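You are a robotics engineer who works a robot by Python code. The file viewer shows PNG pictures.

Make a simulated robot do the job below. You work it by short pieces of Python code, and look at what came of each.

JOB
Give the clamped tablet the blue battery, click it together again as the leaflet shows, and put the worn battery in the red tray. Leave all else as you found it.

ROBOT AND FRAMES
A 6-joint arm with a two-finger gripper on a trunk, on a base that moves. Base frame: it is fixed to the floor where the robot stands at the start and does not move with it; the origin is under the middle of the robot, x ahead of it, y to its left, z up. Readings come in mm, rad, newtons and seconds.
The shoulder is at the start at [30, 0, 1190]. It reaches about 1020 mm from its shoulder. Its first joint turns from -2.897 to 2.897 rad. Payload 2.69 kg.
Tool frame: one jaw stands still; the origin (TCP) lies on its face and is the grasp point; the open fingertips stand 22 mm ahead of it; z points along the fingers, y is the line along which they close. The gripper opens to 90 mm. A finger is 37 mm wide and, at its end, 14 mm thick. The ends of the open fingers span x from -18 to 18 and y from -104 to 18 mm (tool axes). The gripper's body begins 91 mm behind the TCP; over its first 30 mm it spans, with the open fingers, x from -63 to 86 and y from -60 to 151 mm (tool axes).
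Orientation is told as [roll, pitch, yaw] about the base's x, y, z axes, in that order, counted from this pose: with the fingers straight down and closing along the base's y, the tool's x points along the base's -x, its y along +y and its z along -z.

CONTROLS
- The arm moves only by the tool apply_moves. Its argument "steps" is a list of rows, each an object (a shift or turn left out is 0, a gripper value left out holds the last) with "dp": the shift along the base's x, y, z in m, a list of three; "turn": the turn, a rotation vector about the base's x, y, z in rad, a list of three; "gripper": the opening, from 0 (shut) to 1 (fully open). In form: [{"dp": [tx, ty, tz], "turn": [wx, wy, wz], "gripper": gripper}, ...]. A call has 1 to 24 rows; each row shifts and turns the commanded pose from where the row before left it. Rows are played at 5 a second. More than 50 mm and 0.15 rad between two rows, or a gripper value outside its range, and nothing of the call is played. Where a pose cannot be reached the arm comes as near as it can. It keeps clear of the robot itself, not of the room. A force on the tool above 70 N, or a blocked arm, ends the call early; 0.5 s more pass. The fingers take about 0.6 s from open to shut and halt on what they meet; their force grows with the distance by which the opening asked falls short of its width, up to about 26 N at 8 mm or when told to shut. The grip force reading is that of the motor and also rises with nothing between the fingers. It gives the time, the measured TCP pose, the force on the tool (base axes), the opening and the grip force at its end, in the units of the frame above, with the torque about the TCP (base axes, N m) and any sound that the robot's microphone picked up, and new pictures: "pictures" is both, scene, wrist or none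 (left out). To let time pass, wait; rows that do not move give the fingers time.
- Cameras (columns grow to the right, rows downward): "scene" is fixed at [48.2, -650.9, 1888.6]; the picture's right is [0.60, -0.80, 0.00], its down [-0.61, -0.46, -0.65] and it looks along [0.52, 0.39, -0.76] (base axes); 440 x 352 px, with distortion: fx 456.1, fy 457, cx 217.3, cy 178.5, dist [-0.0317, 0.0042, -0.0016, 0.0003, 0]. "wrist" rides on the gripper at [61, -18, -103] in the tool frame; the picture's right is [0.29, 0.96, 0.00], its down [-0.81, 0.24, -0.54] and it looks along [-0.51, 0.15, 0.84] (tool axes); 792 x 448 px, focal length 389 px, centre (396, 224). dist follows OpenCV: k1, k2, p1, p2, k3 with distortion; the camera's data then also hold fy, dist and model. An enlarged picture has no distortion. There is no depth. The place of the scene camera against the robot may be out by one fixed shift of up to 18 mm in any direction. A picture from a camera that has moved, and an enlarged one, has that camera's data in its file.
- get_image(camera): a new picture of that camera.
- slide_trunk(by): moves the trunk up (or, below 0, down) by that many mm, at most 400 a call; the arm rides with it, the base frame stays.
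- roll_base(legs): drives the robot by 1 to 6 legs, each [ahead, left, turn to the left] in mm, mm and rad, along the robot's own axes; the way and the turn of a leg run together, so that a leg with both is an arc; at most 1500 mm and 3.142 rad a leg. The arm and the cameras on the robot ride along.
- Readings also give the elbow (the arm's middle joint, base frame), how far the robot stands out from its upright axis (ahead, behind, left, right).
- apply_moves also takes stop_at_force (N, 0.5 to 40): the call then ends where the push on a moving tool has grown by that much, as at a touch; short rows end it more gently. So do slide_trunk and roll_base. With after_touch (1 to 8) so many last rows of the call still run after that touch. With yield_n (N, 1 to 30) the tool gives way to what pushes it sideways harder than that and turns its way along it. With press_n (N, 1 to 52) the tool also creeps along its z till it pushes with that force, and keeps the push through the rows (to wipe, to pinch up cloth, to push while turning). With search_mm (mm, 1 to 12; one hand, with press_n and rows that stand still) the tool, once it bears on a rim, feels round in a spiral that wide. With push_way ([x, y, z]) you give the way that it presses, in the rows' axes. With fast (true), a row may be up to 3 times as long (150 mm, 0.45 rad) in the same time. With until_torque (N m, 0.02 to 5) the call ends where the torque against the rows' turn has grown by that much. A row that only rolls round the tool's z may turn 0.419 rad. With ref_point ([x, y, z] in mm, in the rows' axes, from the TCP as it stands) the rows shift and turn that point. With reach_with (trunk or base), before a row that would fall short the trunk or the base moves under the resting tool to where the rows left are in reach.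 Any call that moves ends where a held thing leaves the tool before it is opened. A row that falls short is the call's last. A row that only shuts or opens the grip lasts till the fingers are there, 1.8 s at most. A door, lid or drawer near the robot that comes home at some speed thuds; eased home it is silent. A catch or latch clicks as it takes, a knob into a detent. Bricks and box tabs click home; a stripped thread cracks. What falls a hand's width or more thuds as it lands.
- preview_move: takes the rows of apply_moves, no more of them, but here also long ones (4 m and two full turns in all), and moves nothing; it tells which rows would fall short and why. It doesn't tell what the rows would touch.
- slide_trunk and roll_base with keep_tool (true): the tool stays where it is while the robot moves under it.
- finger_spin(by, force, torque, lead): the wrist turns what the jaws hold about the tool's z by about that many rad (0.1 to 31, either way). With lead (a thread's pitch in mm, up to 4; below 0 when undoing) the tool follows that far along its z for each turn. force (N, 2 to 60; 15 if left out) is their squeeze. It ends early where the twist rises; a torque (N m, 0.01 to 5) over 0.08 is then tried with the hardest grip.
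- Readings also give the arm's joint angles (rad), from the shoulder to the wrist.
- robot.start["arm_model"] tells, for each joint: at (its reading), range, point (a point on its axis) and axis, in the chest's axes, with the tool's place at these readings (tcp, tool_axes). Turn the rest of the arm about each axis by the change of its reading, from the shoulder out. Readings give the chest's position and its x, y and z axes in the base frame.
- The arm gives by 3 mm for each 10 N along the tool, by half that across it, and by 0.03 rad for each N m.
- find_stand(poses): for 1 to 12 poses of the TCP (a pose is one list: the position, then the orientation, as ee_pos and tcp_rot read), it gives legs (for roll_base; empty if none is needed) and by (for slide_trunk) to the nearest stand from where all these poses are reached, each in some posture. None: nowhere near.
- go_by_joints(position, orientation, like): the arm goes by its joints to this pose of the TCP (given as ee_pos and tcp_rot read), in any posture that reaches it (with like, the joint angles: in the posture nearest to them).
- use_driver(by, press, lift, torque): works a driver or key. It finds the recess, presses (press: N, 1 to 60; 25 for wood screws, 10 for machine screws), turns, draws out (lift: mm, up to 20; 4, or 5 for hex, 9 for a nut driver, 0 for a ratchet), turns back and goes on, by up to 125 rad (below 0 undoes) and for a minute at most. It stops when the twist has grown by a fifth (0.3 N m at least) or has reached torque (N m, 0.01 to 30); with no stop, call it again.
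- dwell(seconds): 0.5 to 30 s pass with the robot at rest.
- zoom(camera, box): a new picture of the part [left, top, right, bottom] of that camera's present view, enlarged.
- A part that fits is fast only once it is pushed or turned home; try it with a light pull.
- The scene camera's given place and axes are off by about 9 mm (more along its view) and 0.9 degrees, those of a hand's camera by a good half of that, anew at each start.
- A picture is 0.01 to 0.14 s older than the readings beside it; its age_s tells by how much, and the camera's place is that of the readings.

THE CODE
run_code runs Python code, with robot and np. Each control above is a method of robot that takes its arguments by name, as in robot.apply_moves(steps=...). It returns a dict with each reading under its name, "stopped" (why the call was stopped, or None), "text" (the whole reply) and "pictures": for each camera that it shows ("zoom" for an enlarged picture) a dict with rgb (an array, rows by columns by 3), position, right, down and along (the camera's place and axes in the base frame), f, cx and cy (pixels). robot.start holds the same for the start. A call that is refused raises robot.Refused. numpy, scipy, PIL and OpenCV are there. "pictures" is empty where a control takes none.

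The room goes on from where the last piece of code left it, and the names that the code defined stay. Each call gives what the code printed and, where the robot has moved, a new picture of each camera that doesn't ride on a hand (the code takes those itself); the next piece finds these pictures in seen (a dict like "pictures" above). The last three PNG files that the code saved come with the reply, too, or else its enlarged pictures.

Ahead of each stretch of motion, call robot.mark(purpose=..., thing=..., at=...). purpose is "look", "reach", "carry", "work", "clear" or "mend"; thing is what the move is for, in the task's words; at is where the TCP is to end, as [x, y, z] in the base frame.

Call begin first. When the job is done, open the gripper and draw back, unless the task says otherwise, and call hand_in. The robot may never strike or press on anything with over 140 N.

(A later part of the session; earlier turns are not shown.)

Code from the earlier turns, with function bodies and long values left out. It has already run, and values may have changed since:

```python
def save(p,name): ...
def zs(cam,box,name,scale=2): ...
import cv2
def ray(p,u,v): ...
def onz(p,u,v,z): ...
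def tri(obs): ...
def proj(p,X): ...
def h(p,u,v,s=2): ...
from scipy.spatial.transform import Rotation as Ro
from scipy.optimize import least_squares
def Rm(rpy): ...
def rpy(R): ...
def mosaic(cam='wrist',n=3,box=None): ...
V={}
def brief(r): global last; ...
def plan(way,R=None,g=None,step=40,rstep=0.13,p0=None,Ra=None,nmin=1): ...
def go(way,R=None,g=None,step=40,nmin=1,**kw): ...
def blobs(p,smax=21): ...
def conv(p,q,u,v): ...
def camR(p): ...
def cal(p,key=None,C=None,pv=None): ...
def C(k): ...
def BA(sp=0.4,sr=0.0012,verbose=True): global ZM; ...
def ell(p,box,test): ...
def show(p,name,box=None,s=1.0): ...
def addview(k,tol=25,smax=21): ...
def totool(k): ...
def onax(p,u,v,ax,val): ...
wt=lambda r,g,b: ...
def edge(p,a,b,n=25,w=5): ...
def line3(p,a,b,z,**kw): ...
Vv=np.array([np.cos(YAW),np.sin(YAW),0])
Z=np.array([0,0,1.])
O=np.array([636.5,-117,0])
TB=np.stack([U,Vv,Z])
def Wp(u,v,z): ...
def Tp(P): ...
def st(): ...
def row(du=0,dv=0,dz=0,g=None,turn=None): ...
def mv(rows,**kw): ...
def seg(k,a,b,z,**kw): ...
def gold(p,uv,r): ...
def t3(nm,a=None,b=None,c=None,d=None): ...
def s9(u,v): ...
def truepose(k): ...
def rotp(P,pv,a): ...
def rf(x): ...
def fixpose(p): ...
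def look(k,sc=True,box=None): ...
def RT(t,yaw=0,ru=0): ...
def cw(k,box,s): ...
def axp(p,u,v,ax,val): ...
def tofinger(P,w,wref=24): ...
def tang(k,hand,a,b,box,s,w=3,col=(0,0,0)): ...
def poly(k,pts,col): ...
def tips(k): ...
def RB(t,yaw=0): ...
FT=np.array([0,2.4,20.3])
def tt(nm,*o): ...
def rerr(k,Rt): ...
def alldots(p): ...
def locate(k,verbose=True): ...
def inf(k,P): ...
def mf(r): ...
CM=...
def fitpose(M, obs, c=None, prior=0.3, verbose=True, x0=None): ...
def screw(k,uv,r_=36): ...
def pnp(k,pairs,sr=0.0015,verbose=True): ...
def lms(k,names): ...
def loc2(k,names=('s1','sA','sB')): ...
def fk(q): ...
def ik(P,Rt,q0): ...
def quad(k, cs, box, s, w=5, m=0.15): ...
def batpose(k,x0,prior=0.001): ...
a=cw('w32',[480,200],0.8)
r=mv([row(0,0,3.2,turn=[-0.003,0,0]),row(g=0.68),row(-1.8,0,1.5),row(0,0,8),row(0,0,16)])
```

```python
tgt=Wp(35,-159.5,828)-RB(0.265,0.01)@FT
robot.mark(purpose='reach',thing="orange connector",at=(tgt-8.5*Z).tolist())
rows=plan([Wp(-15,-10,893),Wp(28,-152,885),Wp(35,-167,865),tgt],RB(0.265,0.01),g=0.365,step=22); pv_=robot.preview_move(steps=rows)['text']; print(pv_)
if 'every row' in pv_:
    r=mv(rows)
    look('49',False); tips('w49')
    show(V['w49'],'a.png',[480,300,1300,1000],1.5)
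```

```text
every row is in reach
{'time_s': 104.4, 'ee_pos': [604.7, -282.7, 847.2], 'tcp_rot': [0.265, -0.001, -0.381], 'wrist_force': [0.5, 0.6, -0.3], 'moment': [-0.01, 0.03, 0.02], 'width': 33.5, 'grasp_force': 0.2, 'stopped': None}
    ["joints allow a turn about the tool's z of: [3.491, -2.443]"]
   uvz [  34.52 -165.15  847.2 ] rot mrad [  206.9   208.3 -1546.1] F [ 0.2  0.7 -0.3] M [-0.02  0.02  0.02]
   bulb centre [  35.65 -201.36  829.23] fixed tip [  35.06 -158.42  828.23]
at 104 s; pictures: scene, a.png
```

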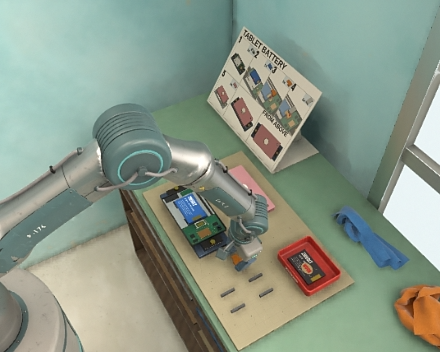

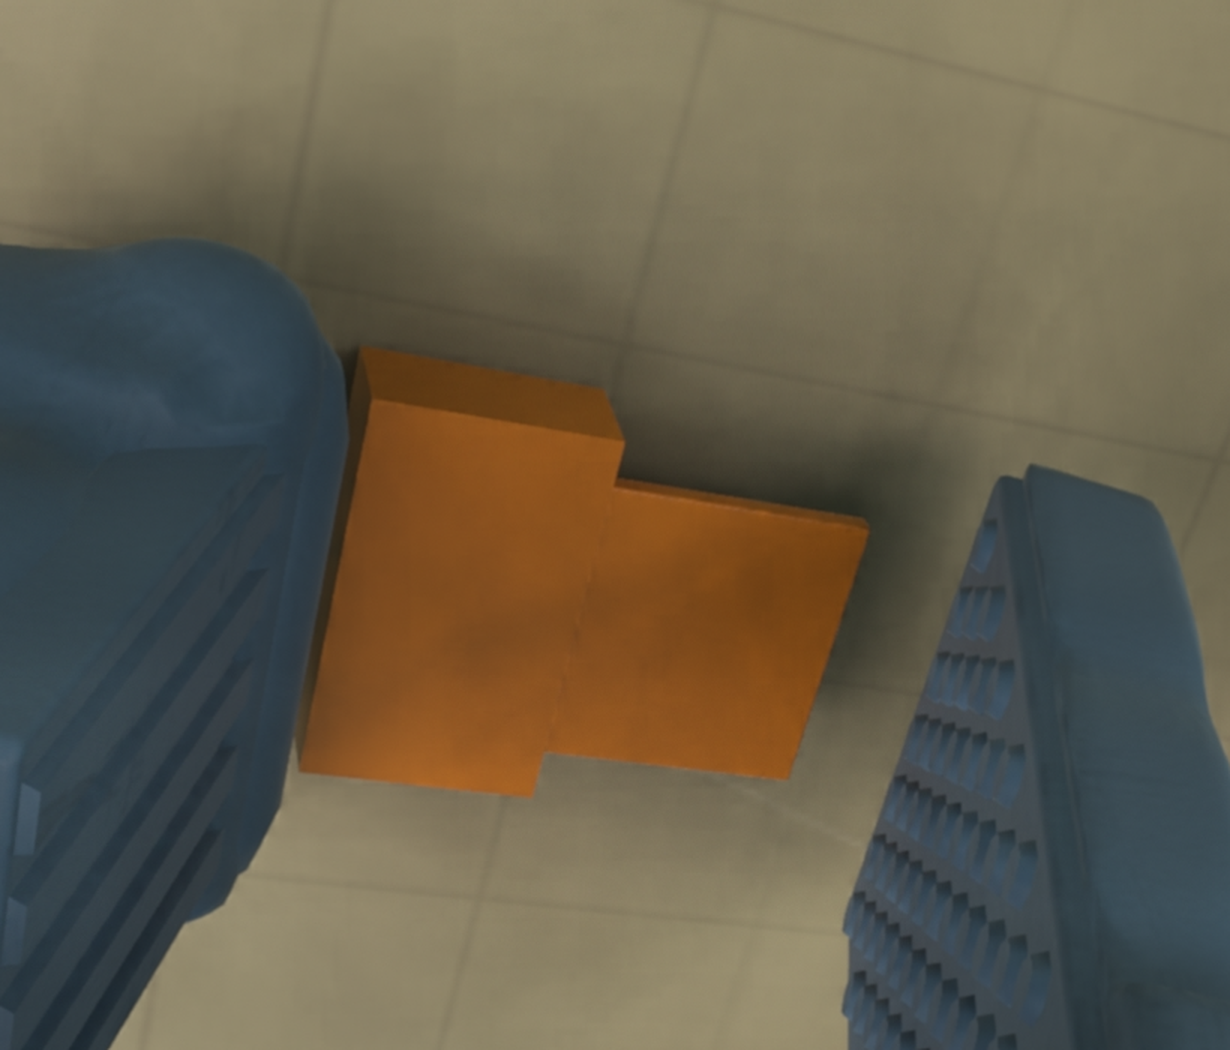

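```python
a=cw('w24',[480,300],1.2); M24=np.array([Tp(onz(*a(*q_),848.7)) for q_ in[(333,364),(543,394),(468,689),(273,671),(747,464),(682,672)]]); print(M24)
a=cw('w23',[280,100],1); M23=np.array([Tp(onz(*a(*q_),848.7)) for q_ in[(486,477),(651,504),(589,738),(437,720),(809,564),(757,726)]]); print(M23)
CM[:6]=(M24+M23)/2; CM[6,:2]=CM[0,:2]; CM[7,:2]=CM[1,:2]
a=cw('w49',[480,300],1.5); CC=[0,-31.75,848.7]
xc=fitpose(CM,[(i,*a(*q_)) for i,q_ in enumerate([(372,398),(624,442),(532,796),(300,771),(869,529),(789,779)])],CC,prior=0.001)
print('tongue end',-16.9+xc[1],'top',848.7+xc[2],rerr('w49',RB(0.265,xc[5]))*1e3)
for z in(-7,-7.5,-8): print(z,(proj(C('w49'),Wp(CM[1,0]+xc[0],CM[1,1]+xc[1]-12*xc[5],848.7+xc[2]+z))-[480,300])*1.5)
```

```text
[[-11.94 -46.65 848.7 ]
 [-12.16 -32.7  848.7 ]
 [ 11.93 -32.52 848.7 ]
 [ 12.01 -46.65 848.7 ]
 [ -9.31 -17.02 848.7 ]
 [  8.51 -16.69 848.7 ]]
[[-11.86 -46.68 848.7 ]
 [-12.02 -32.58 848.7 ]
 [ 12.04 -32.43 848.7 ]
 [ 11.99 -46.5  848.7 ]
 [ -8.95 -16.93 848.7 ]
 [  8.52 -16.68 848.7 ]]
shift [  36.014 -144.938  -26.597] turn mrad [-0.043  0.028  4.409] rms px 0.66
tongue end -161.83815367434616 top 822.1030789715999 [ 0.955  0.599 -9.362]
-7 [603.509 387.214]
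-7.5 [602.092 383.626]
-8 [600.684 380.058]
at 104 s; pictures: none, as the robot has not moved
```

```python
def conpose(k,x0,prior=0.001,W=(14,5,3),use=None):
    p=C(k); x=np.array(x0,float); c=np.array(CC)
    N1=np.array([CM[4,0],-32.6,848.7]); N2=np.array([CM[5,0]+0.2,-32.5,848.7])
    E={'side-u':(CM[0],CM[1]),'side+u':(CM[2],CM[3]),'tong+u':(N2,CM[5]),'end':(CM[4],CM[5]),'sh-u':(CM[1],N1),'sh+u':(N2,CM[2]),'face':(CM[3],CM[0])}
    if use: E={n:E[n] for n in use}
    T_=lambda P,x:proj(p,((np.array(P)-c)@Ro.from_rotvec(x[3:]).as_matrix().T+c+x[:3])@TB+O)
    for w_ in W:
        pts={n:edge(p,T_(A+(B_-A)*.25,x),T_(A+(B_-A)*.8,x),n=9,w=w_) for n,(A,B_) in E.items()}
        def f(x):
            r=[]
            for n,(A,B_) in E.items():
                a_,b_=T_(A,x),T_(B_,x); t=(b_-a_)/np.linalg.norm(b_-a_); r.append((pts[n]-a_)@np.array([-t[1],t[0]]))
            return np.r_[np.concatenate(r),x[3:5]/prior]
        s=least_squares(f,x,x_scale=[1,1,1,.02,.02,.02],loss='soft_l1'); x=s.x
    print('con shift',x[:3],'turn',x[3:]*1e3,'rms',np.sqrt(np.mean(s.fun**2)).round(2)); return x
x24=conpose('w24',np.zeros(6)); xc=conpose('w49',xc)
r=mv([row(0.9,-1.6,-2.5,turn=[0,0,-0.006]),row(0,0,-2.3)])
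def follow(kold,knew,x,d):
    # expected pose of a resting part in a new view's reading frame, after a commanded step d
    x=np.array(x,float); x[:3]+=Tp(truepose(knew)[0])-Tp(truepose(kold)[0])-np.array(d); return x
look('50',False); tips('w50'); xc2=conpose('w50',follow('w49','w50',xc,[0.9,-1.6,-4.8]),W=(18,10,5,3)); print('tongue end',-16.9+xc2[1],'top',848.7+xc2[2],rerr('w50',RB(0.265,xc2[5]))*1e3)
show(V['w50'],'a.png',[480,300,1300,1000],1.0)
```

```text
con shift [-0.025 -0.014  0.146] turn [-0.955 -0.204 -6.6  ] rms 0.92
con shift [  35.981 -144.999  -26.46 ] turn [-0.427  0.054  1.348] rms 0.35
{'time_s': 105.2, 'ee_pos': [605.1, -284.9, 842.0], 'tcp_rot': [0.264, 0.001, -0.391], 'wrist_force': [1.0, 0.0, -0.4], 'moment': [0.02, 0.0, 0.0], 'width': 33.5, 'grasp_force': 0.1, 'stopped': None}
    ["joints allow a turn about the tool's z of: [3.491, -2.443]"]
   uvz [  35.74 -167.03  842.  ] rot mrad [  205.8   208.4 -1556.3] F [ 0.9  0.4 -0.4] M [0.02 0.01 0.  ]
   bulb centre [  36.28 -203.29  824.3 ] fixed tip [  36.06 -160.35  823.33]
con shift [  36.096 -145.617  -26.912] turn [-0.613  0.035  1.812] rms 0.42
tongue end -162.51725767879898 top 821.7877640527593 [ 0.269  0.685 -3.316]
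at 105 s; pictures: scene, a.png
```

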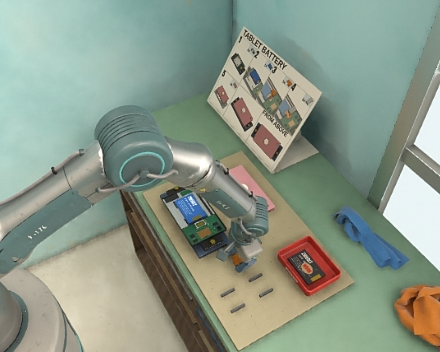

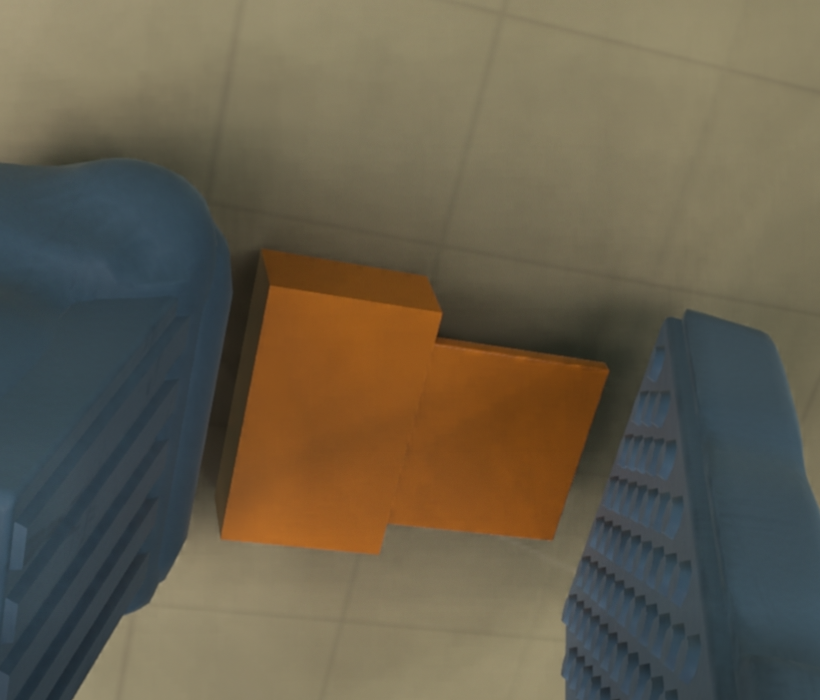

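```python
r=mv([row(0,-0.6,-0.8,g=0.336),row(0,0,-1.5),row(0,-0.6,-1.2),row(),row()]); mf(r)
look('51',False); tips('w51'); xc3=conpose('w51',follow('w50','w51',xc2,[0,-1.2,-3.5]),W=(12,8,5,3),use=['side-u','side+u','tong+u','sh-u','sh+u','end']); print('tongue end',-16.9+xc3[1],'top',848.7+xc3[2])
show(V['w51'],'a.png',[480,300,1300,1000],1.2)
```

```text
{'time_s': 106.3, 'ee_pos': [605.0, -286.4, 837.7], 'tcp_rot': [0.264, 0.002, -0.391], 'wrist_force': [0.2, -0.2, 0.3], 'moment': [0.01, 0.0, 0.02], 'width': 30.0, 'grasp_force': 0.1, 'stopped': None}
    ['mean force: [-0.04, -0.11, -0.1]', "joints allow a turn about the tool's z of: [3.491, -2.443]"]
   uvz [  36.22 -168.45  837.7 ] rot mrad [  205.1   209.2 -1556.5] F [ 0.3 -0.1  0.3] M [0.01 0.   0.02]
   mean uvz [ 0.005 -0.117 -0.1  ]
   bulb centre [  36.29 -200.81  822.07] fixed tip [  36.04 -161.12  820.04]
con shift [  35.835 -145.147  -26.965] turn [-0.651 -0.042 -0.488] rms 0.47
tongue end -162.0466428157013 top 821.73504862988
at 106 s; pictures: scene, a.png
```

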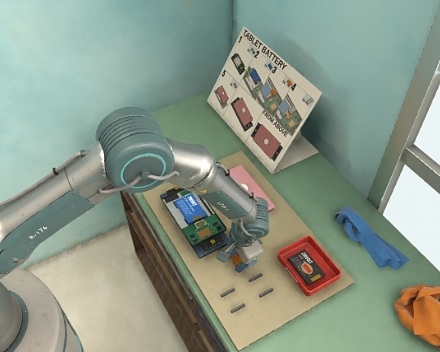

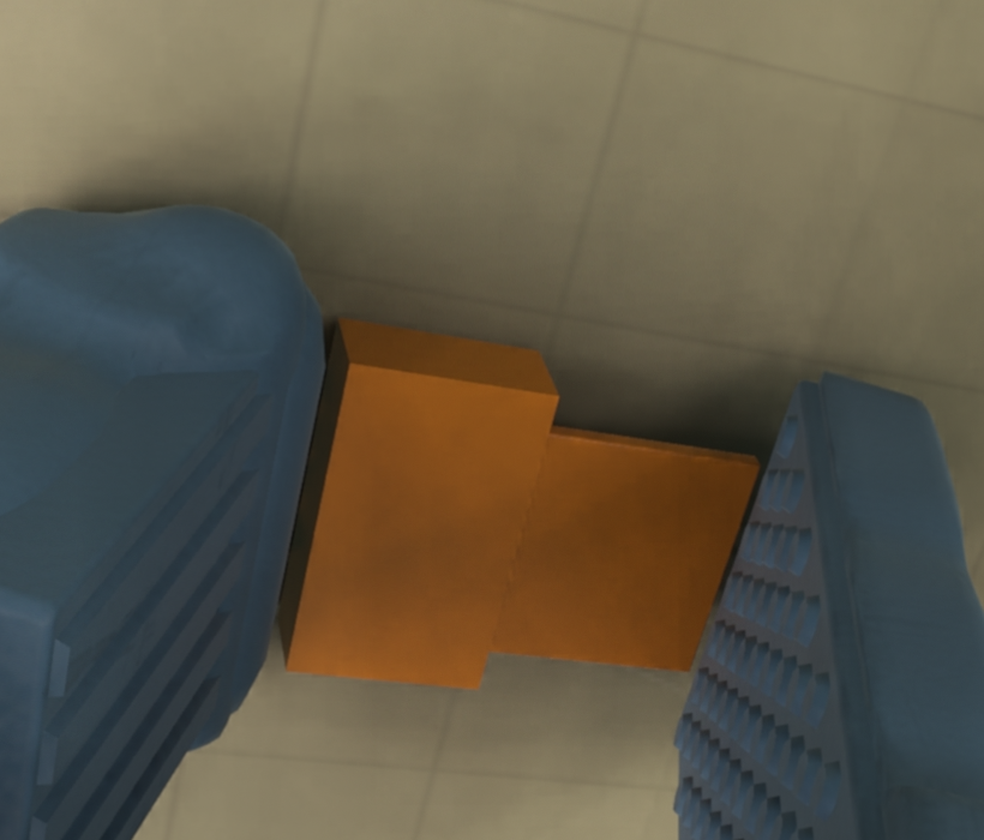

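```python
r=mv([row(0,-0.3,-0.5),row(g=0.285),row(),row()])
if r['grasp_force']>2.5:
    robot.mark(purpose='carry',thing="orange connector",at=Wp(0,-24,866).tolist())
    r=mv([row(0,0,3),row(0,0,8),row(0,0,12)])
look('52',False); tips('w52'); CU=['side-u','side+u','tong+u','sh-u','sh+u']
xc4=conpose('w52',follow('w51','w52',xc3,[0,-0.5,-0.3]),prior=0.03,W=(12,8,5,3),use=CU)
show(V['w52'],'a.png',[480,300,1300,1000],1.2)
```

```text
{'time_s': 107.5, 'ee_pos': [605.2, -286.3, 837.2], 'tcp_rot': [0.262, -0.004, -0.391], 'wrist_force': [-0.3, -0.2, 1.4], 'moment': [0.0, 0.01, 0.03], 'width': 28.2, 'grasp_force': 6.9, 'stopped': None}
    ['mean force: [-0.21, 0.31, 0.03]', "joints allow a turn about the tool's z of: [3.491, -2.443]"]
   uvz [  36.37 -168.28  837.2 ] rot mrad [  208.2   202.9 -1555.8] F [-0.2 -0.3  1.4] M [-0.    0.01  0.03]
{'time_s': 108.6, 'ee_pos': [603.4, -286.9, 860.8], 'tcp_rot': [0.262, -0.005, -0.391], 'wrist_force': [0.1, -0.3, 0.2], 'moment': [0.05, 0.04, 0.01], 'width': 28.2, 'grasp_force': 6.9, 'stopped': None}
    ["joints allow a turn about the tool's z of: [3.491, -2.443]"]
   uvz [  34.94 -169.53  860.8 ] rot mrad [  208.9   202.1 -1555.7] F [ 0.2 -0.2  0.2] M [0.03 0.06 0.01]
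   bulb centre [  36.12 -199.68  846.09] fixed tip [  35.94 -161.66  843.34]
con shift [  35.653 -145.423   -3.017] turn [-17.461  -0.975  -3.624] rms 0.22
at 109 s; pictures: scene, a.png
```

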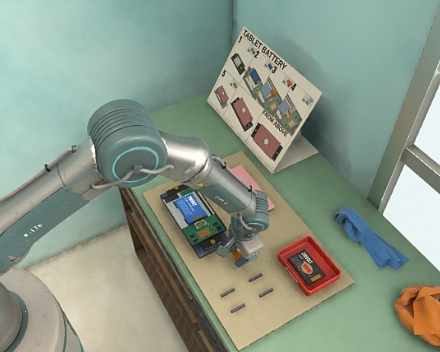

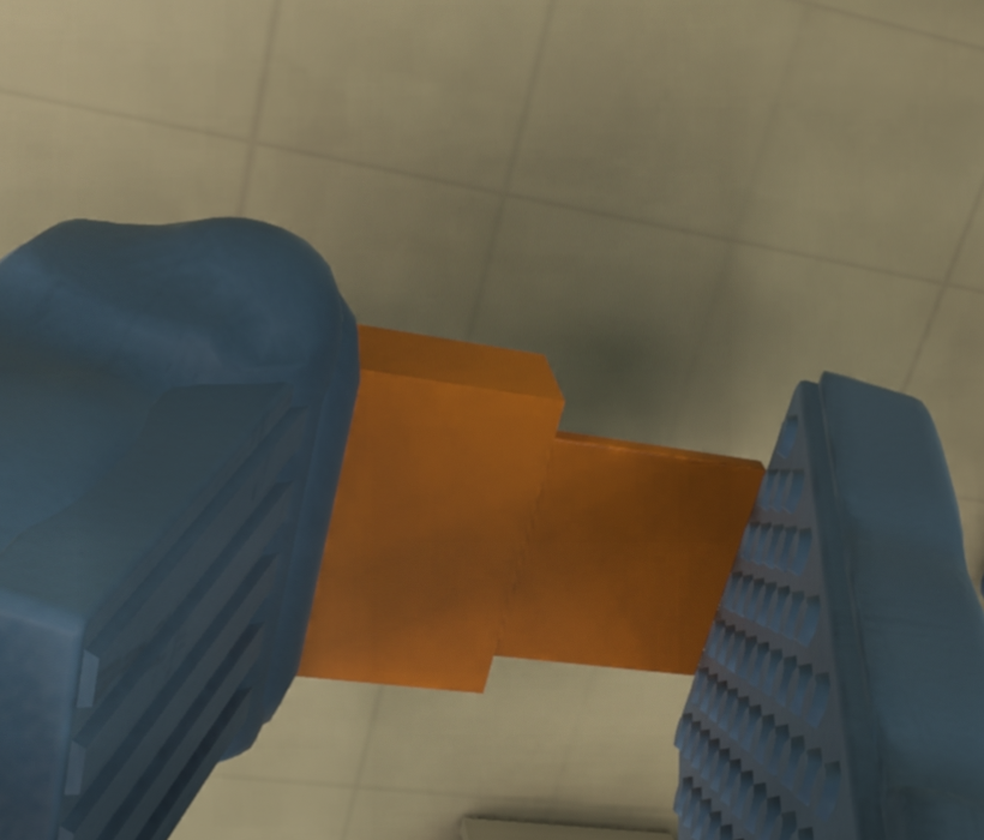

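```python
r=go([Wp(32,-152,884),Wp(3,-40,888),Wp(0.5,-23,880),Wp(0.5,-22.5,873)],RB(0.268),step=24); st()
look('53',False); locate('w53'); tips('w53')
def held(kold,knew,x,c):
    (p0,Ra),(p1,Rb)=truepose(kold),truepose(knew); D=Rb@Ra.T
    P=(np.array(c)+x[:3])@TB+O; P1=p1+D@(P-p0); Rn=TB@D@TB.T@Ro.from_rotvec(x[3:]).as_matrix()
    return np.r_[(P1-O)@TB.T-c,Ro.from_matrix(Rn).as_rotvec()]
xh=held('w52','w53',xc4,CC); print(xh); xc5=conpose('w53',xh,prior=0.03,W=(4,3),use=CU)
show(V['w53'],'a.png',[480,300,1300,1000],1.2)
```

```text
{'time_s': 110.6, 'ee_pos': [629.8, -136.9, 874.2], 'tcp_rot': [0.27, 0.002, -0.391], 'wrist_force': [0.7, 0.7, -0.2], 'moment': [-0.02, -0.01, 0.0], 'width': 28.2, 'grasp_force': 6.6, 'stopped': None}
    ["joints allow a turn about the tool's z of: [3.316, -2.618]"]
   uvz [  1.49 -20.94 874.2 ] rot mrad [  209.8   213.9 -1556. ] F [ 0.4  0.9 -0.2] M [-0.01 -0.02  0.  ]
w53 8 dots cost 1.3 corr [-1.366 -1.11  -0.258] [ 0.238  0.043 -0.989] true [  1.45 -22.98 873.37] [  211.3   213.7 -1555.7]
   bulb centre [  1.58 -53.27 856.89] fixed tip [  1.4  -15.23 854.46]
[ 1.119  0.988  7.972 -0.009  0.005 -0.004]
con shift [1.216 1.081 7.846] turn [-12.1    -4.081  -4.598] rms 0.21
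at 111 s; pictures: scene, a.png
```

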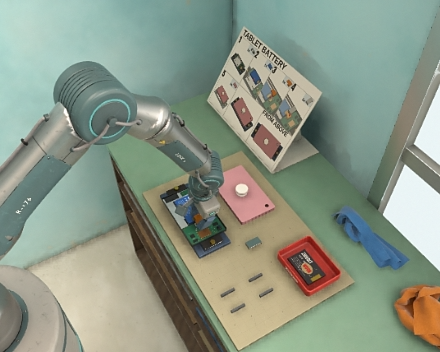

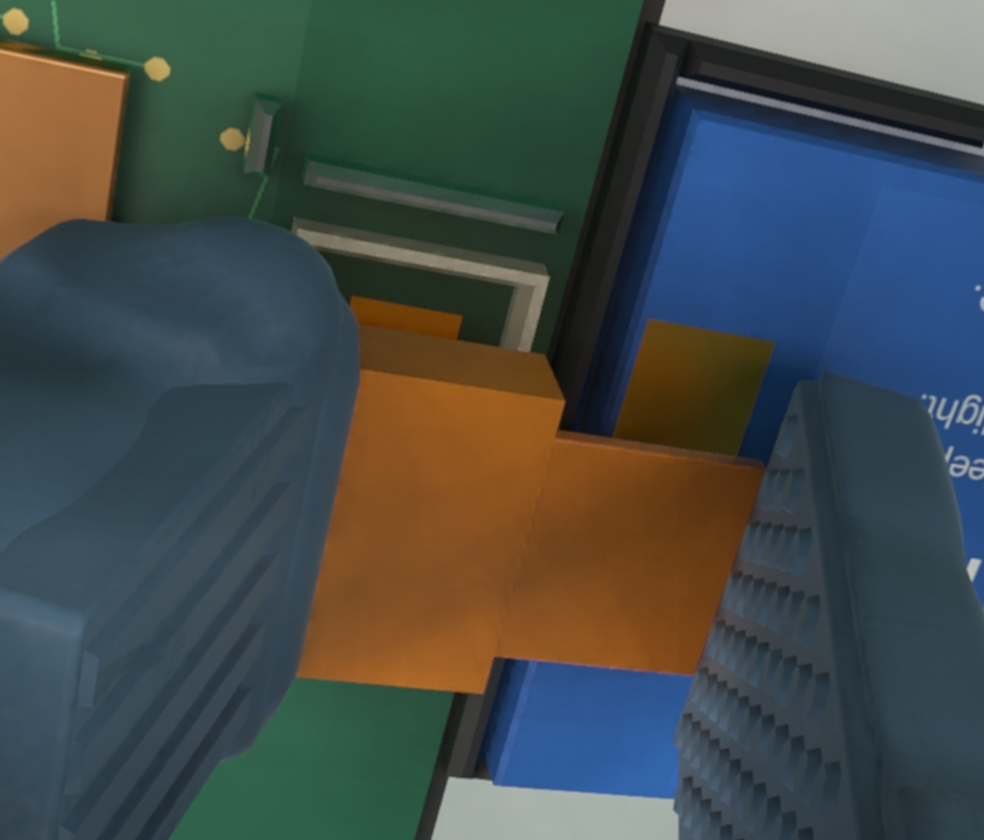

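```python
r=mv([row(-1.2,-1.0,-4.3)])
look('54',False); locate('w54'); xc6=conpose('w54',held('w53','w54',xc5,CC),prior=0.03,W=(4,3),use=CU)
if max(abs(xc6[:2]))<1.0:
    r=mv([row(-xc6[0]*.8,-xc6[1]*.8,-0.5)]+[row(0,0,-0.8)]*7,stop_at_force=3)
    look('55',False); locate('w55'); tips('w55'); xc7=conpose('w55',held('w54','w55',xc6,CC),prior=0.03,W=(6,4,3),use=CU)
    show(V['w55'],'a.png',[480,300,1300,1000],1.2)
else: show(V['w54'],'a.png',[480,300,1300,1000],0.8)
```

```text
{'time_s': 111.0, 'ee_pos': [628.6, -137.6, 869.1], 'tcp_rot': [0.271, 0.002, -0.391], 'wrist_force': [-0.7, 0.8, 0.5], 'moment': [-0.03, 0.03, -0.01], 'width': 28.2, 'grasp_force': 7.5, 'stopped': None}
    ["joints allow a turn about the tool's z of: [3.316, -2.618]"]
   uvz [  0.65 -22.05 869.1 ] rot mrad [  210.5   214.6 -1555.9] F [-1.   0.5  0.5] M [-0.04  0.02 -0.01]
w54 9 dots cost 3.3 corr [-0.754 -1.155  0.706] [ 0.15  -0.677 -0.314] true [ -0.04 -24.52 869.66] [  211.2   216.  -1556.2]
con shift [-0.272 -0.406  4.045] turn [-12.68   -4.19   -5.025] rms 0.24
{'time_s': 113.3, 'ee_pos': [629.5, -138.5, 866.3], 'tcp_rot': [0.271, 0.002, -0.391], 'wrist_force': [-0.4, 0.3, 1.9], 'moment': [0.02, -0.01, 0.06], 'width': 27.9, 'grasp_force': 7.3, 'stopped': "stopped in row 8: the force on the tool changed by as much as was asked; the commanded pose now lies on the row's line, as far along as the tool got"}
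    ["joints allow a turn about the tool's z of: [3.316, -2.618]", "stopped in row 8: the force on the tool changed by as much as was asked; the commanded pose now lies on the row's line, as far along as the tool got"]
   uvz [  1.83 -22.54 866.3 ] rot mrad [  210.5   214.6 -1555.9] F [-0.5  0.1  1.9] M [ 0.02 -0.    0.06]
w55 8 dots cost 1.7 corr [-1.522 -0.71  -0.916] [ 0.355  0.011 -0.472] true [  0.39 -23.97 865.74] [  213.5   215.3 -1555.3]
   bulb centre [  0.53 -53.95 849.3 ] fixed tip [  0.34 -16.18 846.85]
con shift [0.047 0.084 0.364] turn [-8.39  -4.087 -2.535] rms 0.17
at 113 s; pictures: scene, a.png
```

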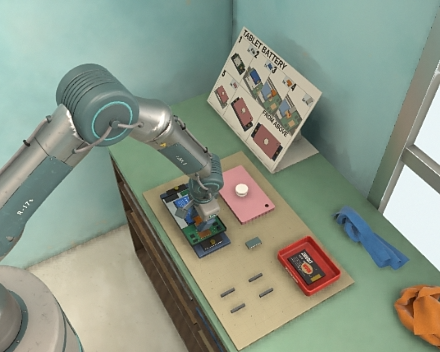

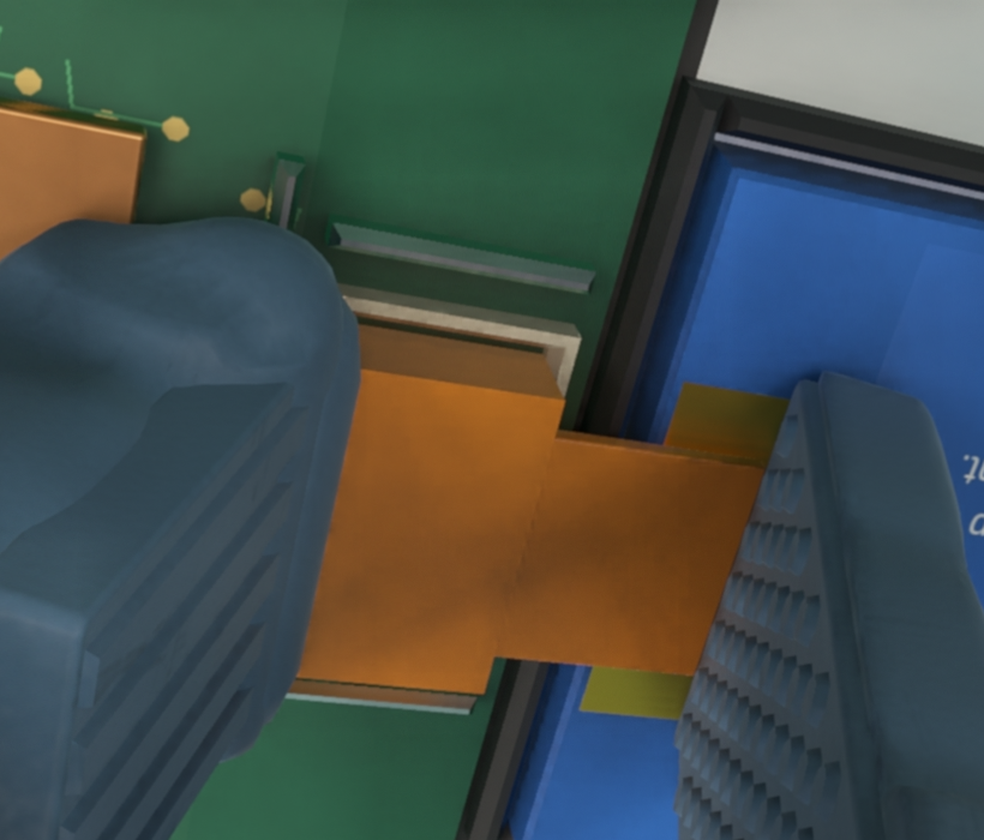

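```python
robot.mark(purpose='work',thing="orange connector (press until it clicks)",at=(Wp(0,-40,848.7)-RB(0.08)@FT).tolist())
r=mv([row(0,0,0.5,g=0.338),row(0,0.8,0.8),row(0,0,4)])
p_=truepose('w55')[0]+0.8*Vv+4.8*Z; tgt=Wp(0,-40.3,852)-RB(0.08)@FT
r=mv(plan([p_+3*Z-3*Vv,tgt+2*Z+3*Vv,tgt],RB(0.08),p0=p_,Ra=truepose('w55')[1],nmin=4))
look('56',False); locate('w56'); tips('w56')
show(V['w56'],'a.png',[480,200,1600,1000],1.0)
```

```text
{'time_s': 114.2, 'ee_pos': [628.8, -136.9, 871.5], 'tcp_rot': [0.271, 0.004, -0.391], 'wrist_force': [-0.7, 0.2, -0.1], 'moment': [-0.01, 0.01, 0.0], 'width': 30.7, 'grasp_force': 0.0, 'stopped': None}
    ["joints allow a turn about the tool's z of: [3.316, -2.618]", 'heard: snap']
   uvz [  0.56 -21.33 871.5 ] rot mrad [  209.    216.2 -1556.2] F [-0.7 -0.1 -0.1] M [-0.01  0.01  0.  ]
{'time_s': 115.4, 'ee_pos': [621.4, -156.5, 872.3], 'tcp_rot': [0.082, 0.001, -0.401], 'wrist_force': [-0.1, 0.0, 0.5], 'moment': [0.04, 0.0, 0.0], 'width': 30.7, 'grasp_force': 0.1, 'stopped': None}
    ["joints allow a turn about the tool's z of: [2.967, -2.967]"]
   uvz [  1.29 -42.27 872.3 ] rot mrad [   63.8    65.1 -1575.2] F [-0.1 -0.   0.5] M [0.04 0.02 0.  ]
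w56 14 dots cost 3.5 corr [ 0.344 -1.523 -1.155] [ 1.195 -0.521 -0.899] true [ -0.49 -44.94 872.57] [   65.1    65.2 -1573.3]
   bulb centre [ -0.62 -80.2  861.64] fixed tip [ -0.48 -40.86 852.54]
at 115 s; pictures: scene, a.png
```

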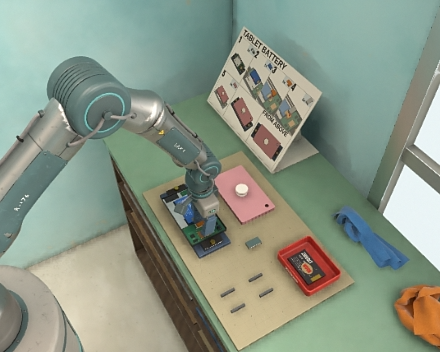

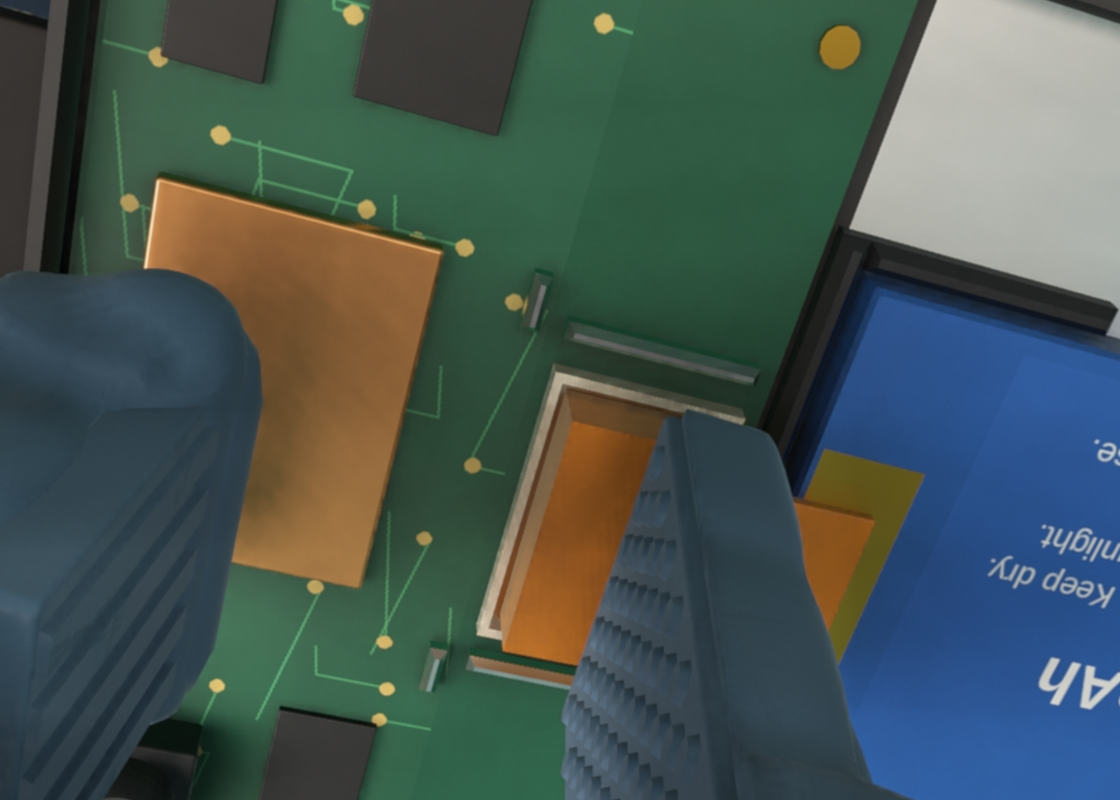

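```python
r=mv([row(0.3,0.3,-2.5)]+[row(0,0,-1.0)]*7,stop_at_force=9)
look('57',False); locate('w57'); tips('w57')
show(V['w57'],'a.png',[480,200,1600,1000],0.8)
```

```text
{'time_s': 117.5, 'ee_pos': [621.8, -156.5, 868.9], 'tcp_rot': [0.082, 0.001, -0.399], 'wrist_force': [0.4, -1.3, 1.7], 'moment': [0.0, 0.01, 0.01], 'width': 30.7, 'grasp_force': 0.1, 'stopped': "stopped in row 8: the force on the tool changed by as much as was asked; the commanded pose now lies on the row's line, as far along as the tool got"}
    ["joints allow a turn about the tool's z of: [2.967, -2.967]", "stopped in row 8: the force on the tool changed by as much as was asked; the commanded pose now lies on the row's line, as far along as the tool got"]
   uvz [  1.66 -42.11 868.9 ] rot mrad [   63.8    65.1 -1573.2] F [ 0.9 -1.   1.7] M [-0.    0.01  0.01]
w57 14 dots cost 3.4 corr [ 0.005 -2.102  0.174] [ 0.587 -0.682  1.287] true [  0.41 -44.13 868.95] [   65.3    63.4 -1572.8]
   bulb centre [  0.32 -79.4  858.06] fixed tip [  0.44 -40.07 848.92]
at 118 s; pictures: scene, a.png
```

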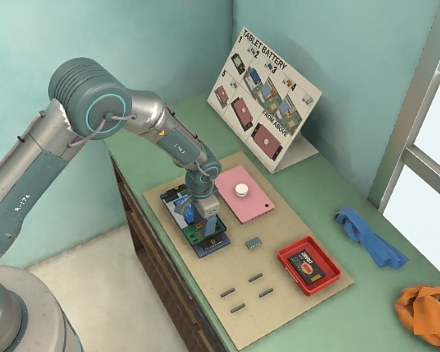

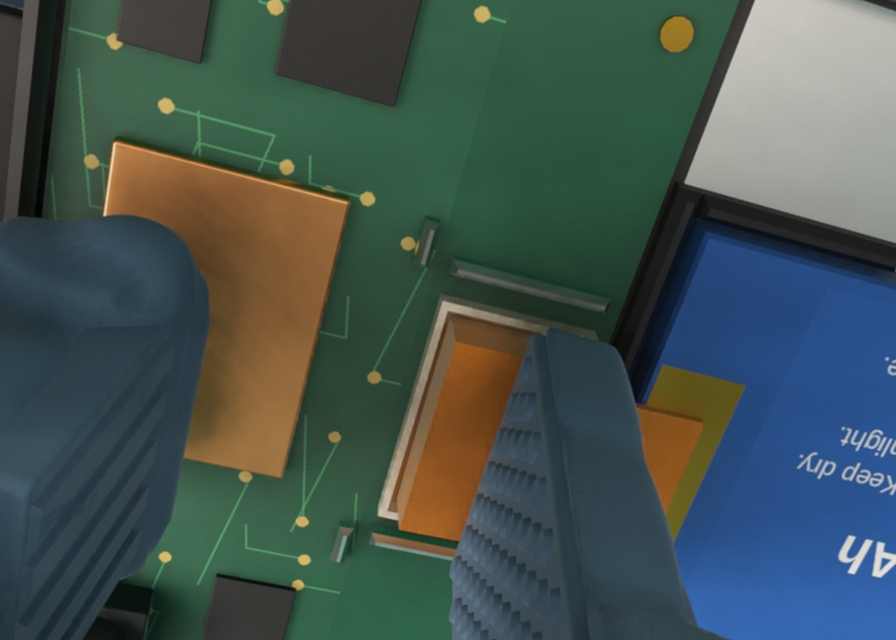

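```python
robot.mark(purpose='clear',thing="orange connector",at=Wp(1,-43,885).tolist())
r=mv([row(0,0,4),row(0,0,10)])
robot.mark(purpose='reach',thing="grey shield",at=Wp(85.5,-160.5,837).tolist())
rows=plan([Wp(15,-65,889),Wp(75,-152,880),Wp(83.3,-160.5,864),Wp(83.3,-160.5,849)],RT(0.133),g=0.506,step=22); pv_=robot.preview_move(steps=rows)['text']; print(pv_)
if 'every row' in pv_:
    r=mv(rows)
    look('58'); tips('w58')
    show(V['w58'],'a.png',[480,300,1300,1000],1.5)
    show(np.hstack([V[k]['rgb'][500:605,305:410] for k in('s23','s58','s16')]),'b.png',None,4.5)
```

```text
{'time_s': 118.4, 'ee_pos': [621.0, -154.8, 883.3], 'tcp_rot': [0.082, 0.0, -0.399], 'wrist_force': [0.1, 0.0, 0.3], 'moment': [0.01, 0.03, -0.01], 'width': 30.7, 'grasp_force': 0.1, 'stopped': None}
    ["joints allow a turn about the tool's z of: [2.967, -2.967]"]
   uvz [  0.27 -40.85 883.3 ] rot mrad [   64.5    64.3 -1573.2] F [0.1 0.  0.3] M [-0.    0.03 -0.01]
every row is in reach
{'time_s': 121.4, 'ee_pos': [651.5, -299.2, 847.9], 'tcp_rot': [0.131, -0.007, 1.179], 'wrist_force': [0.5, -0.5, -0.5], 'moment': [-0.01, -0.01, 0.0], 'width': 45.5, 'grasp_force': 0.0, 'stopped': None}
    ["joints allow a turn about the tool's z of: [4.538, -1.396]"]
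   uvz [  84.07 -162.34  847.9 ] rot mrad [  6.7 131.    4.3] F [ 0.7 -0.3 -0.5] M [-0.01 -0.01  0.  ]
   bulb centre [ 132.87 -161.21  833.48] fixed tip [  78.75 -161.35  828.05]
at 121 s; pictures: scene, a.png, b.png
```

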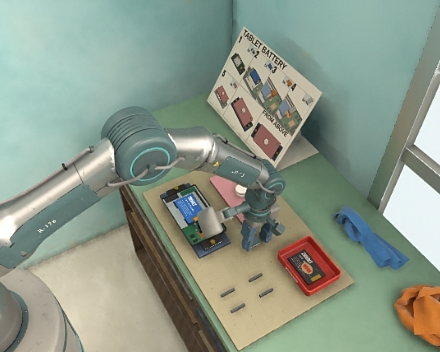

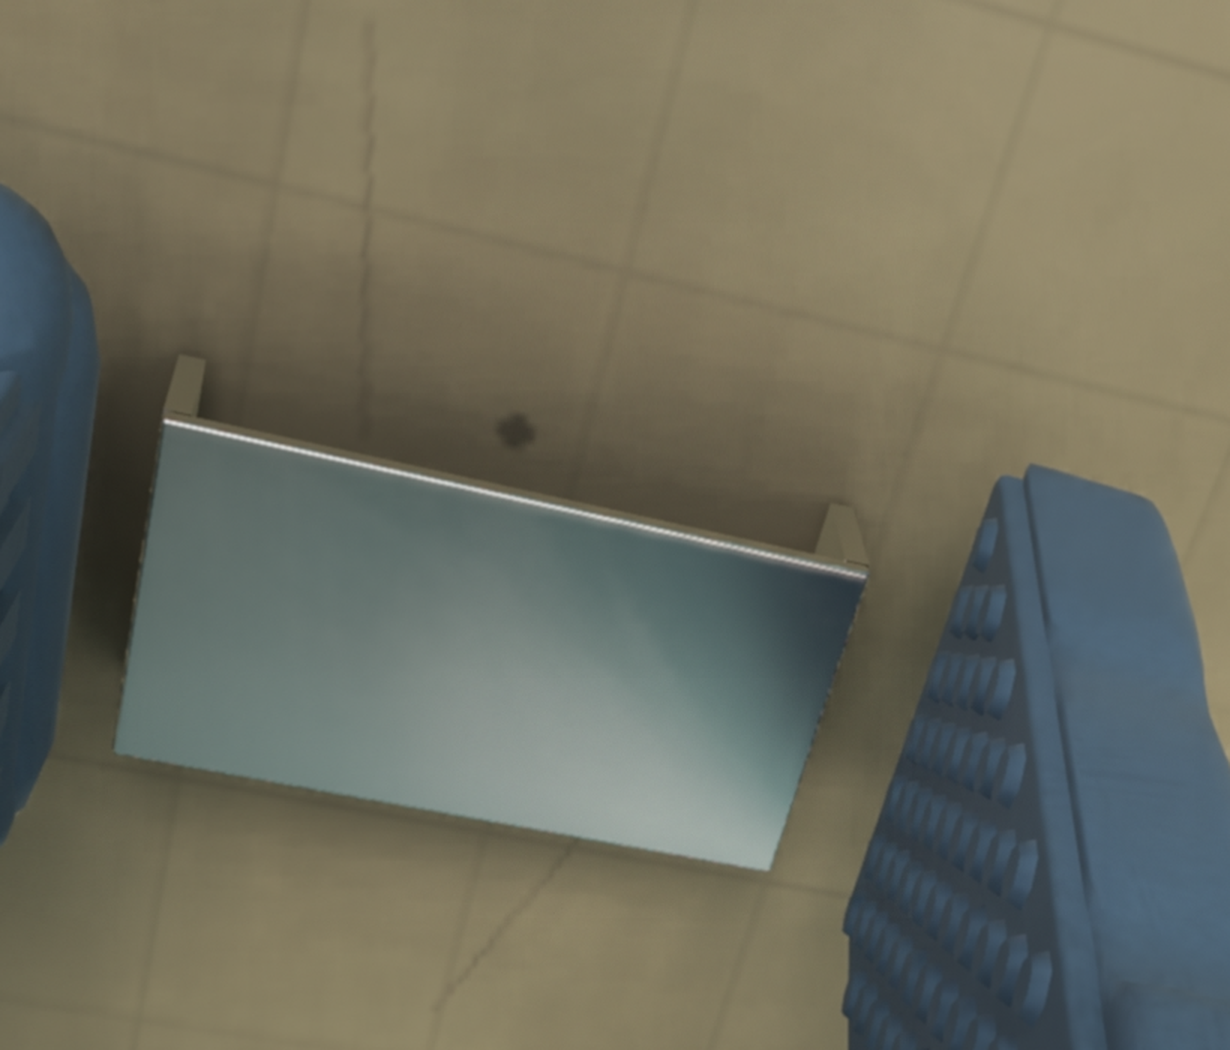

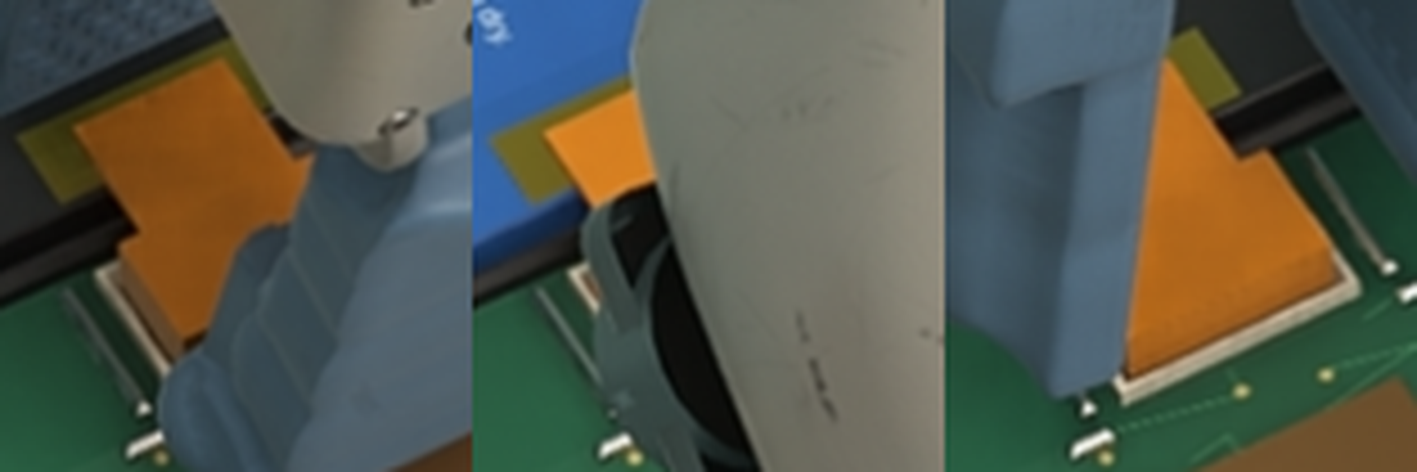

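```python
SM=np.array([Tp(onz(C('w11'),*c_,850.2)) for c_ in quad('w11',[(313,530),(816,630),(747,839),(279,765)],[280,100],1,w=2.5)]); print(SM); SC=np.array([0,-39.7,850.2])
print(np.array([Tp(onz(C('w9'),*c_,850.2)) for c_ in quad('w9',[(321,500),(768,623),(707,823),(290,717)],[800,0],1,w=2.5)]))
pc=quad('w58',[(163,420),(868,576),(770,871),(114,752)],[480,300],1.5,w=2.5)
xs=fitpose(SM,[(i,C('w58'),*c_) for i,c_ in enumerate(pc)],SC,prior=0.001)
d=Tp(truepose('w12')[0])+xs[:3]-Tp(truepose('w58')[0]); e=rerr('w58',RT(0.134,xs[5],0.001)); print(d,e*1e3); tips('w12')
```

```text
[[ 20.06 -50.51 850.2 ]
 [-20.51 -50.48 850.2 ]
 [-20.41 -28.59 850.2 ]
 [ 20.18 -28.54 850.2 ]]
[[ 20.22 -50.54 850.2 ]
 [-20.46 -50.52 850.2 ]
 [-20.47 -28.65 850.2 ]
 [ 20.19 -28.59 850.2 ]]
shift [ 102.835 -116.75   -27.161] turn mrad [ 0.013  0.03  -4.027] rms px 0.14
[  3.145   1.68  -11.171] [-6.347  4.531 -7.345]
   bulb centre [ 27.15 -43.17 849.77] fixed tip [-21.03 -42.99 844.06]
at 121 s; pictures: none, as the robot has not moved
```

```python
r=mv([row(0.8,1.5,-4,turn=e*0.7),row(0.2,0,-4),row(1.7,0,-2.8)])
def shpose(k,x0,prior=0.001,W=(14,6,3),use=(0,1,2,3)):
    p=C(k); x=np.array(x0,float)
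    T_=lambda P,x:proj(p,((np.array(P)-SC)@Ro.from_rotvec(x[3:]).as_matrix().T+SC+x[:3])@TB+O)
    E=[(SM[i],SM[(i+1)%4]) for i in use]
    for w_ in W:
        pts=[edge(p,T_(A+(B_-A)*.15,x),T_(A+(B_-A)*.85,x),n=13,w=w_) for A,B_ in E]
        def f(x):
            r=[]
            for (A,B_),q_ in zip(E,pts):
                a_,b_=T_(A,x),T_(B_,x); t=(b_-a_)/np.linalg.norm(b_-a_); r.append((q_-a_)@np.array([-t[1],t[0]]))
            return np.r_[np.concatenate(r),x[3:5]/prior]
        s=least_squares(f,x,x_scale=[1,1,1,.02,.02,.02],loss='soft_l1'); x=s.x
    print('shield shift',x[:3],'turn',x[3:]*1e3,'rms',np.sqrt(np.mean(s.fun**2)).round(2)); return x
look('59',False); xs2=shpose('w59',follow('w58','w59',xs,[2.7,1.5,-10.8]),W=(10,5,3))
d=Tp(truepose('w12')[0])+xs2[:3]-Tp(truepose('w59')[0]); print(d,rerr('w59',RT(0.134,xs2[5],0.001))*1e3)
show(V['w59'],'a.png',[280,100,1500,1100],0.9)
```

```text
{'time_s': 122.2, 'ee_pos': [653.2, -299.7, 838.4], 'tcp_rot': [0.133, 0.001, 1.172], 'wrist_force': [0.0, 0.2, 0.2], 'moment': [-0.01, 0.04, 0.01], 'width': 45.5, 'grasp_force': 0.0, 'stopped': None}
    ["joints allow a turn about the tool's z of: [4.538, -1.396]"]
   uvz [  85.83 -162.15  838.4 ] rot mrad [ -0.8 133.   -3.2] F [-0.1  0.2  0.2] M [-0.02  0.03  0.01]
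shield shift [ 103.057 -116.844  -26.64 ] turn [-0.211 -0.045 -4.908] rms 0.55
[ 0.597  0.356 -0.96 ] [-0.279  1.911 -2.392]
at 122 s; pictures: scene, a.png
```

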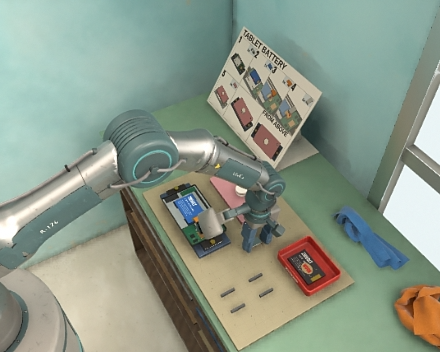

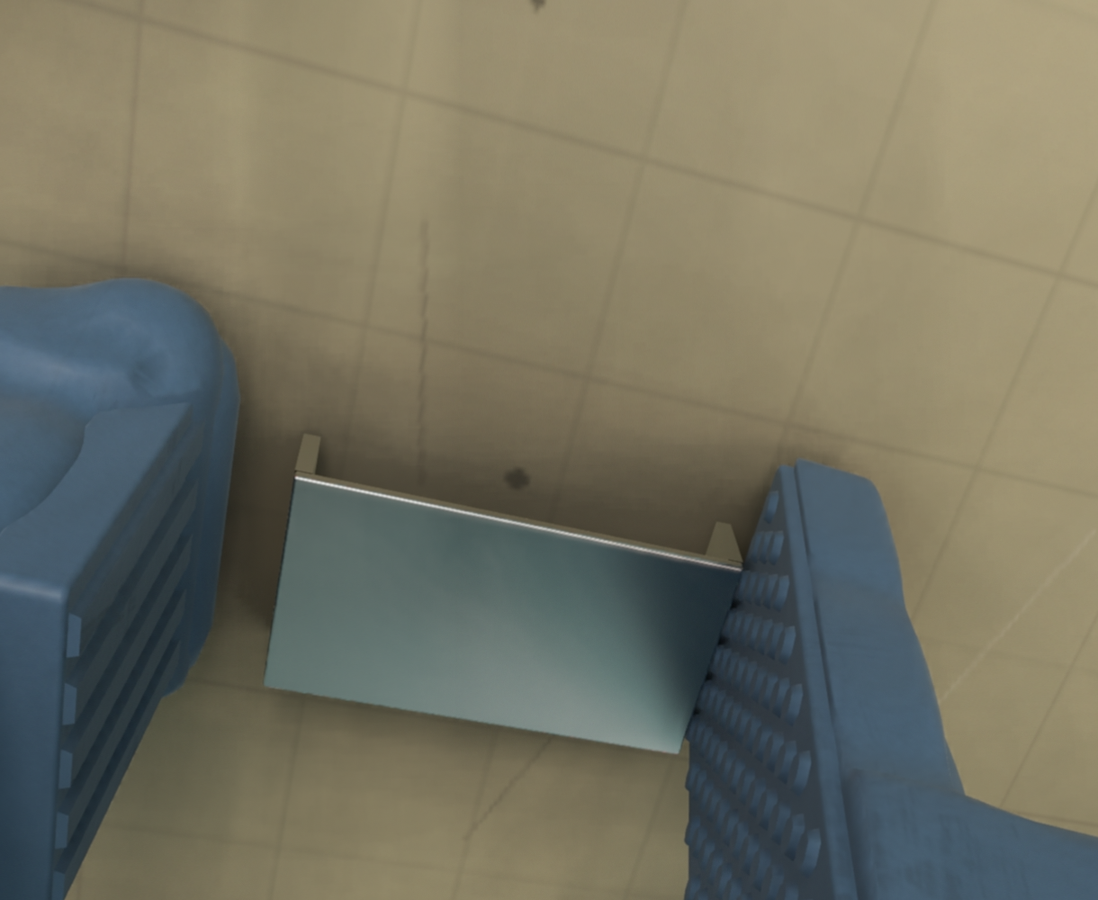

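```python
r=mv([row(0.4,0.2,-0.7),row(g=0.41),row(),row(g=0.35),row(),row()])
if 38.5<r['width']<41 and r['grasp_force']>10:
    robot.mark(purpose='carry',thing="grey shield",at=Wp(-16,-43,864).tolist())
    look('60',False); xs3=shpose('w60',follow('w59','w60',xs2,[0.6,0.2,-0.7]),W=(8,5,3),use=(0,2,3))
    r=go([Wp(86,-160.5,862),Wp(72,-143,882),Wp(-5,-58,887),Wp(-16,-43.5,879),Wp(-16,-43.3,871)],RT(0.134),step=26); st()
    look('61'); locate('w61'); tips('w61')
    show(V['w61'],'a.png',[280,100,1500,1100],1.0)
    def T2(k): return np.array(cv2.cvtColor(V[k]['rgb'],cv2.COLOR_RGB2GRAY))
    for k in('w12','w13','w61'):
        print(k,[edge(V[k],a_,b_,n=5,w=8).mean(0).round(1) for a_,b_ in[((640,640),(700,651)),((1030,717),(1090,729)),((610,872),(670,882)),((950,927),(1010,936)),((610,680),(588,820))]])
```

```text
{'time_s': 123.7, 'ee_pos': [654.9, -298.0, 836.3], 'tcp_rot': [0.133, -0.001, 1.172], 'wrist_force': [-0.1, -0.9, 1.4], 'moment': [0.01, 0.03, -0.01], 'width': 39.6, 'grasp_force': 24.6, 'stopped': None}
    ['mean force: [0.37, -0.81, 1.51]', "joints allow a turn about the tool's z of: [4.538, -1.396]"]
   uvz [  86.74 -159.92  836.3 ] rot mrad [  1.2 133.   -3.1] F [ 0.3 -0.9  1.4] M [-0.    0.03 -0.01]
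shield shift [ 102.205 -117.043  -27.636] turn [-0.004  0.077 -2.313] rms 0.16
{'time_s': 126.3, 'ee_pos': [603.8, -150.1, 871.2], 'tcp_rot': [0.131, 0.003, 1.172], 'wrist_force': [0.8, 0.4, 0.0], 'moment': [0.02, -0.01, -0.03], 'width': 39.6, 'grasp_force': 24.3, 'stopped': None}
    ["joints allow a turn about the tool's z of: [4.363, -1.571]"]
   uvz [-17.42 -43.15 871.2 ] rot mrad [ -2.8 131.   -3.3] F [0.6 0.7 0. ] M [ 0.02 -0.   -0.03]
w61 17 dots cost 0.9 corr [-0.392  0.329  0.099] [-0.383  0.845 -0.569] true [-16.98 -42.76 871.13] [ -2.6 131.6  -3.5]
   bulb centre [ 26.33 -42.94 857.13] fixed tip [-22.03 -42.8  851.32]
w12 [array([670.3, 644.1]), array([1059.4,  725.9]), array([639.9, 877.6]), array([980. , 931.5]), array([597.6, 749.8])]
w13 [array([670.3, 644.1]), array([1059.4,  725.9]), array([639.9, 877.8]), array([980. , 931.3]), array([597.6, 749.8])]
w61 [array([669.7, 647.1]), array([1058.7,  729.6]), array([639.5, 880.3]), array([979.5, 934.6]), array([597.7, 749.8])]
at 126 s; pictures: scene, a.png
```

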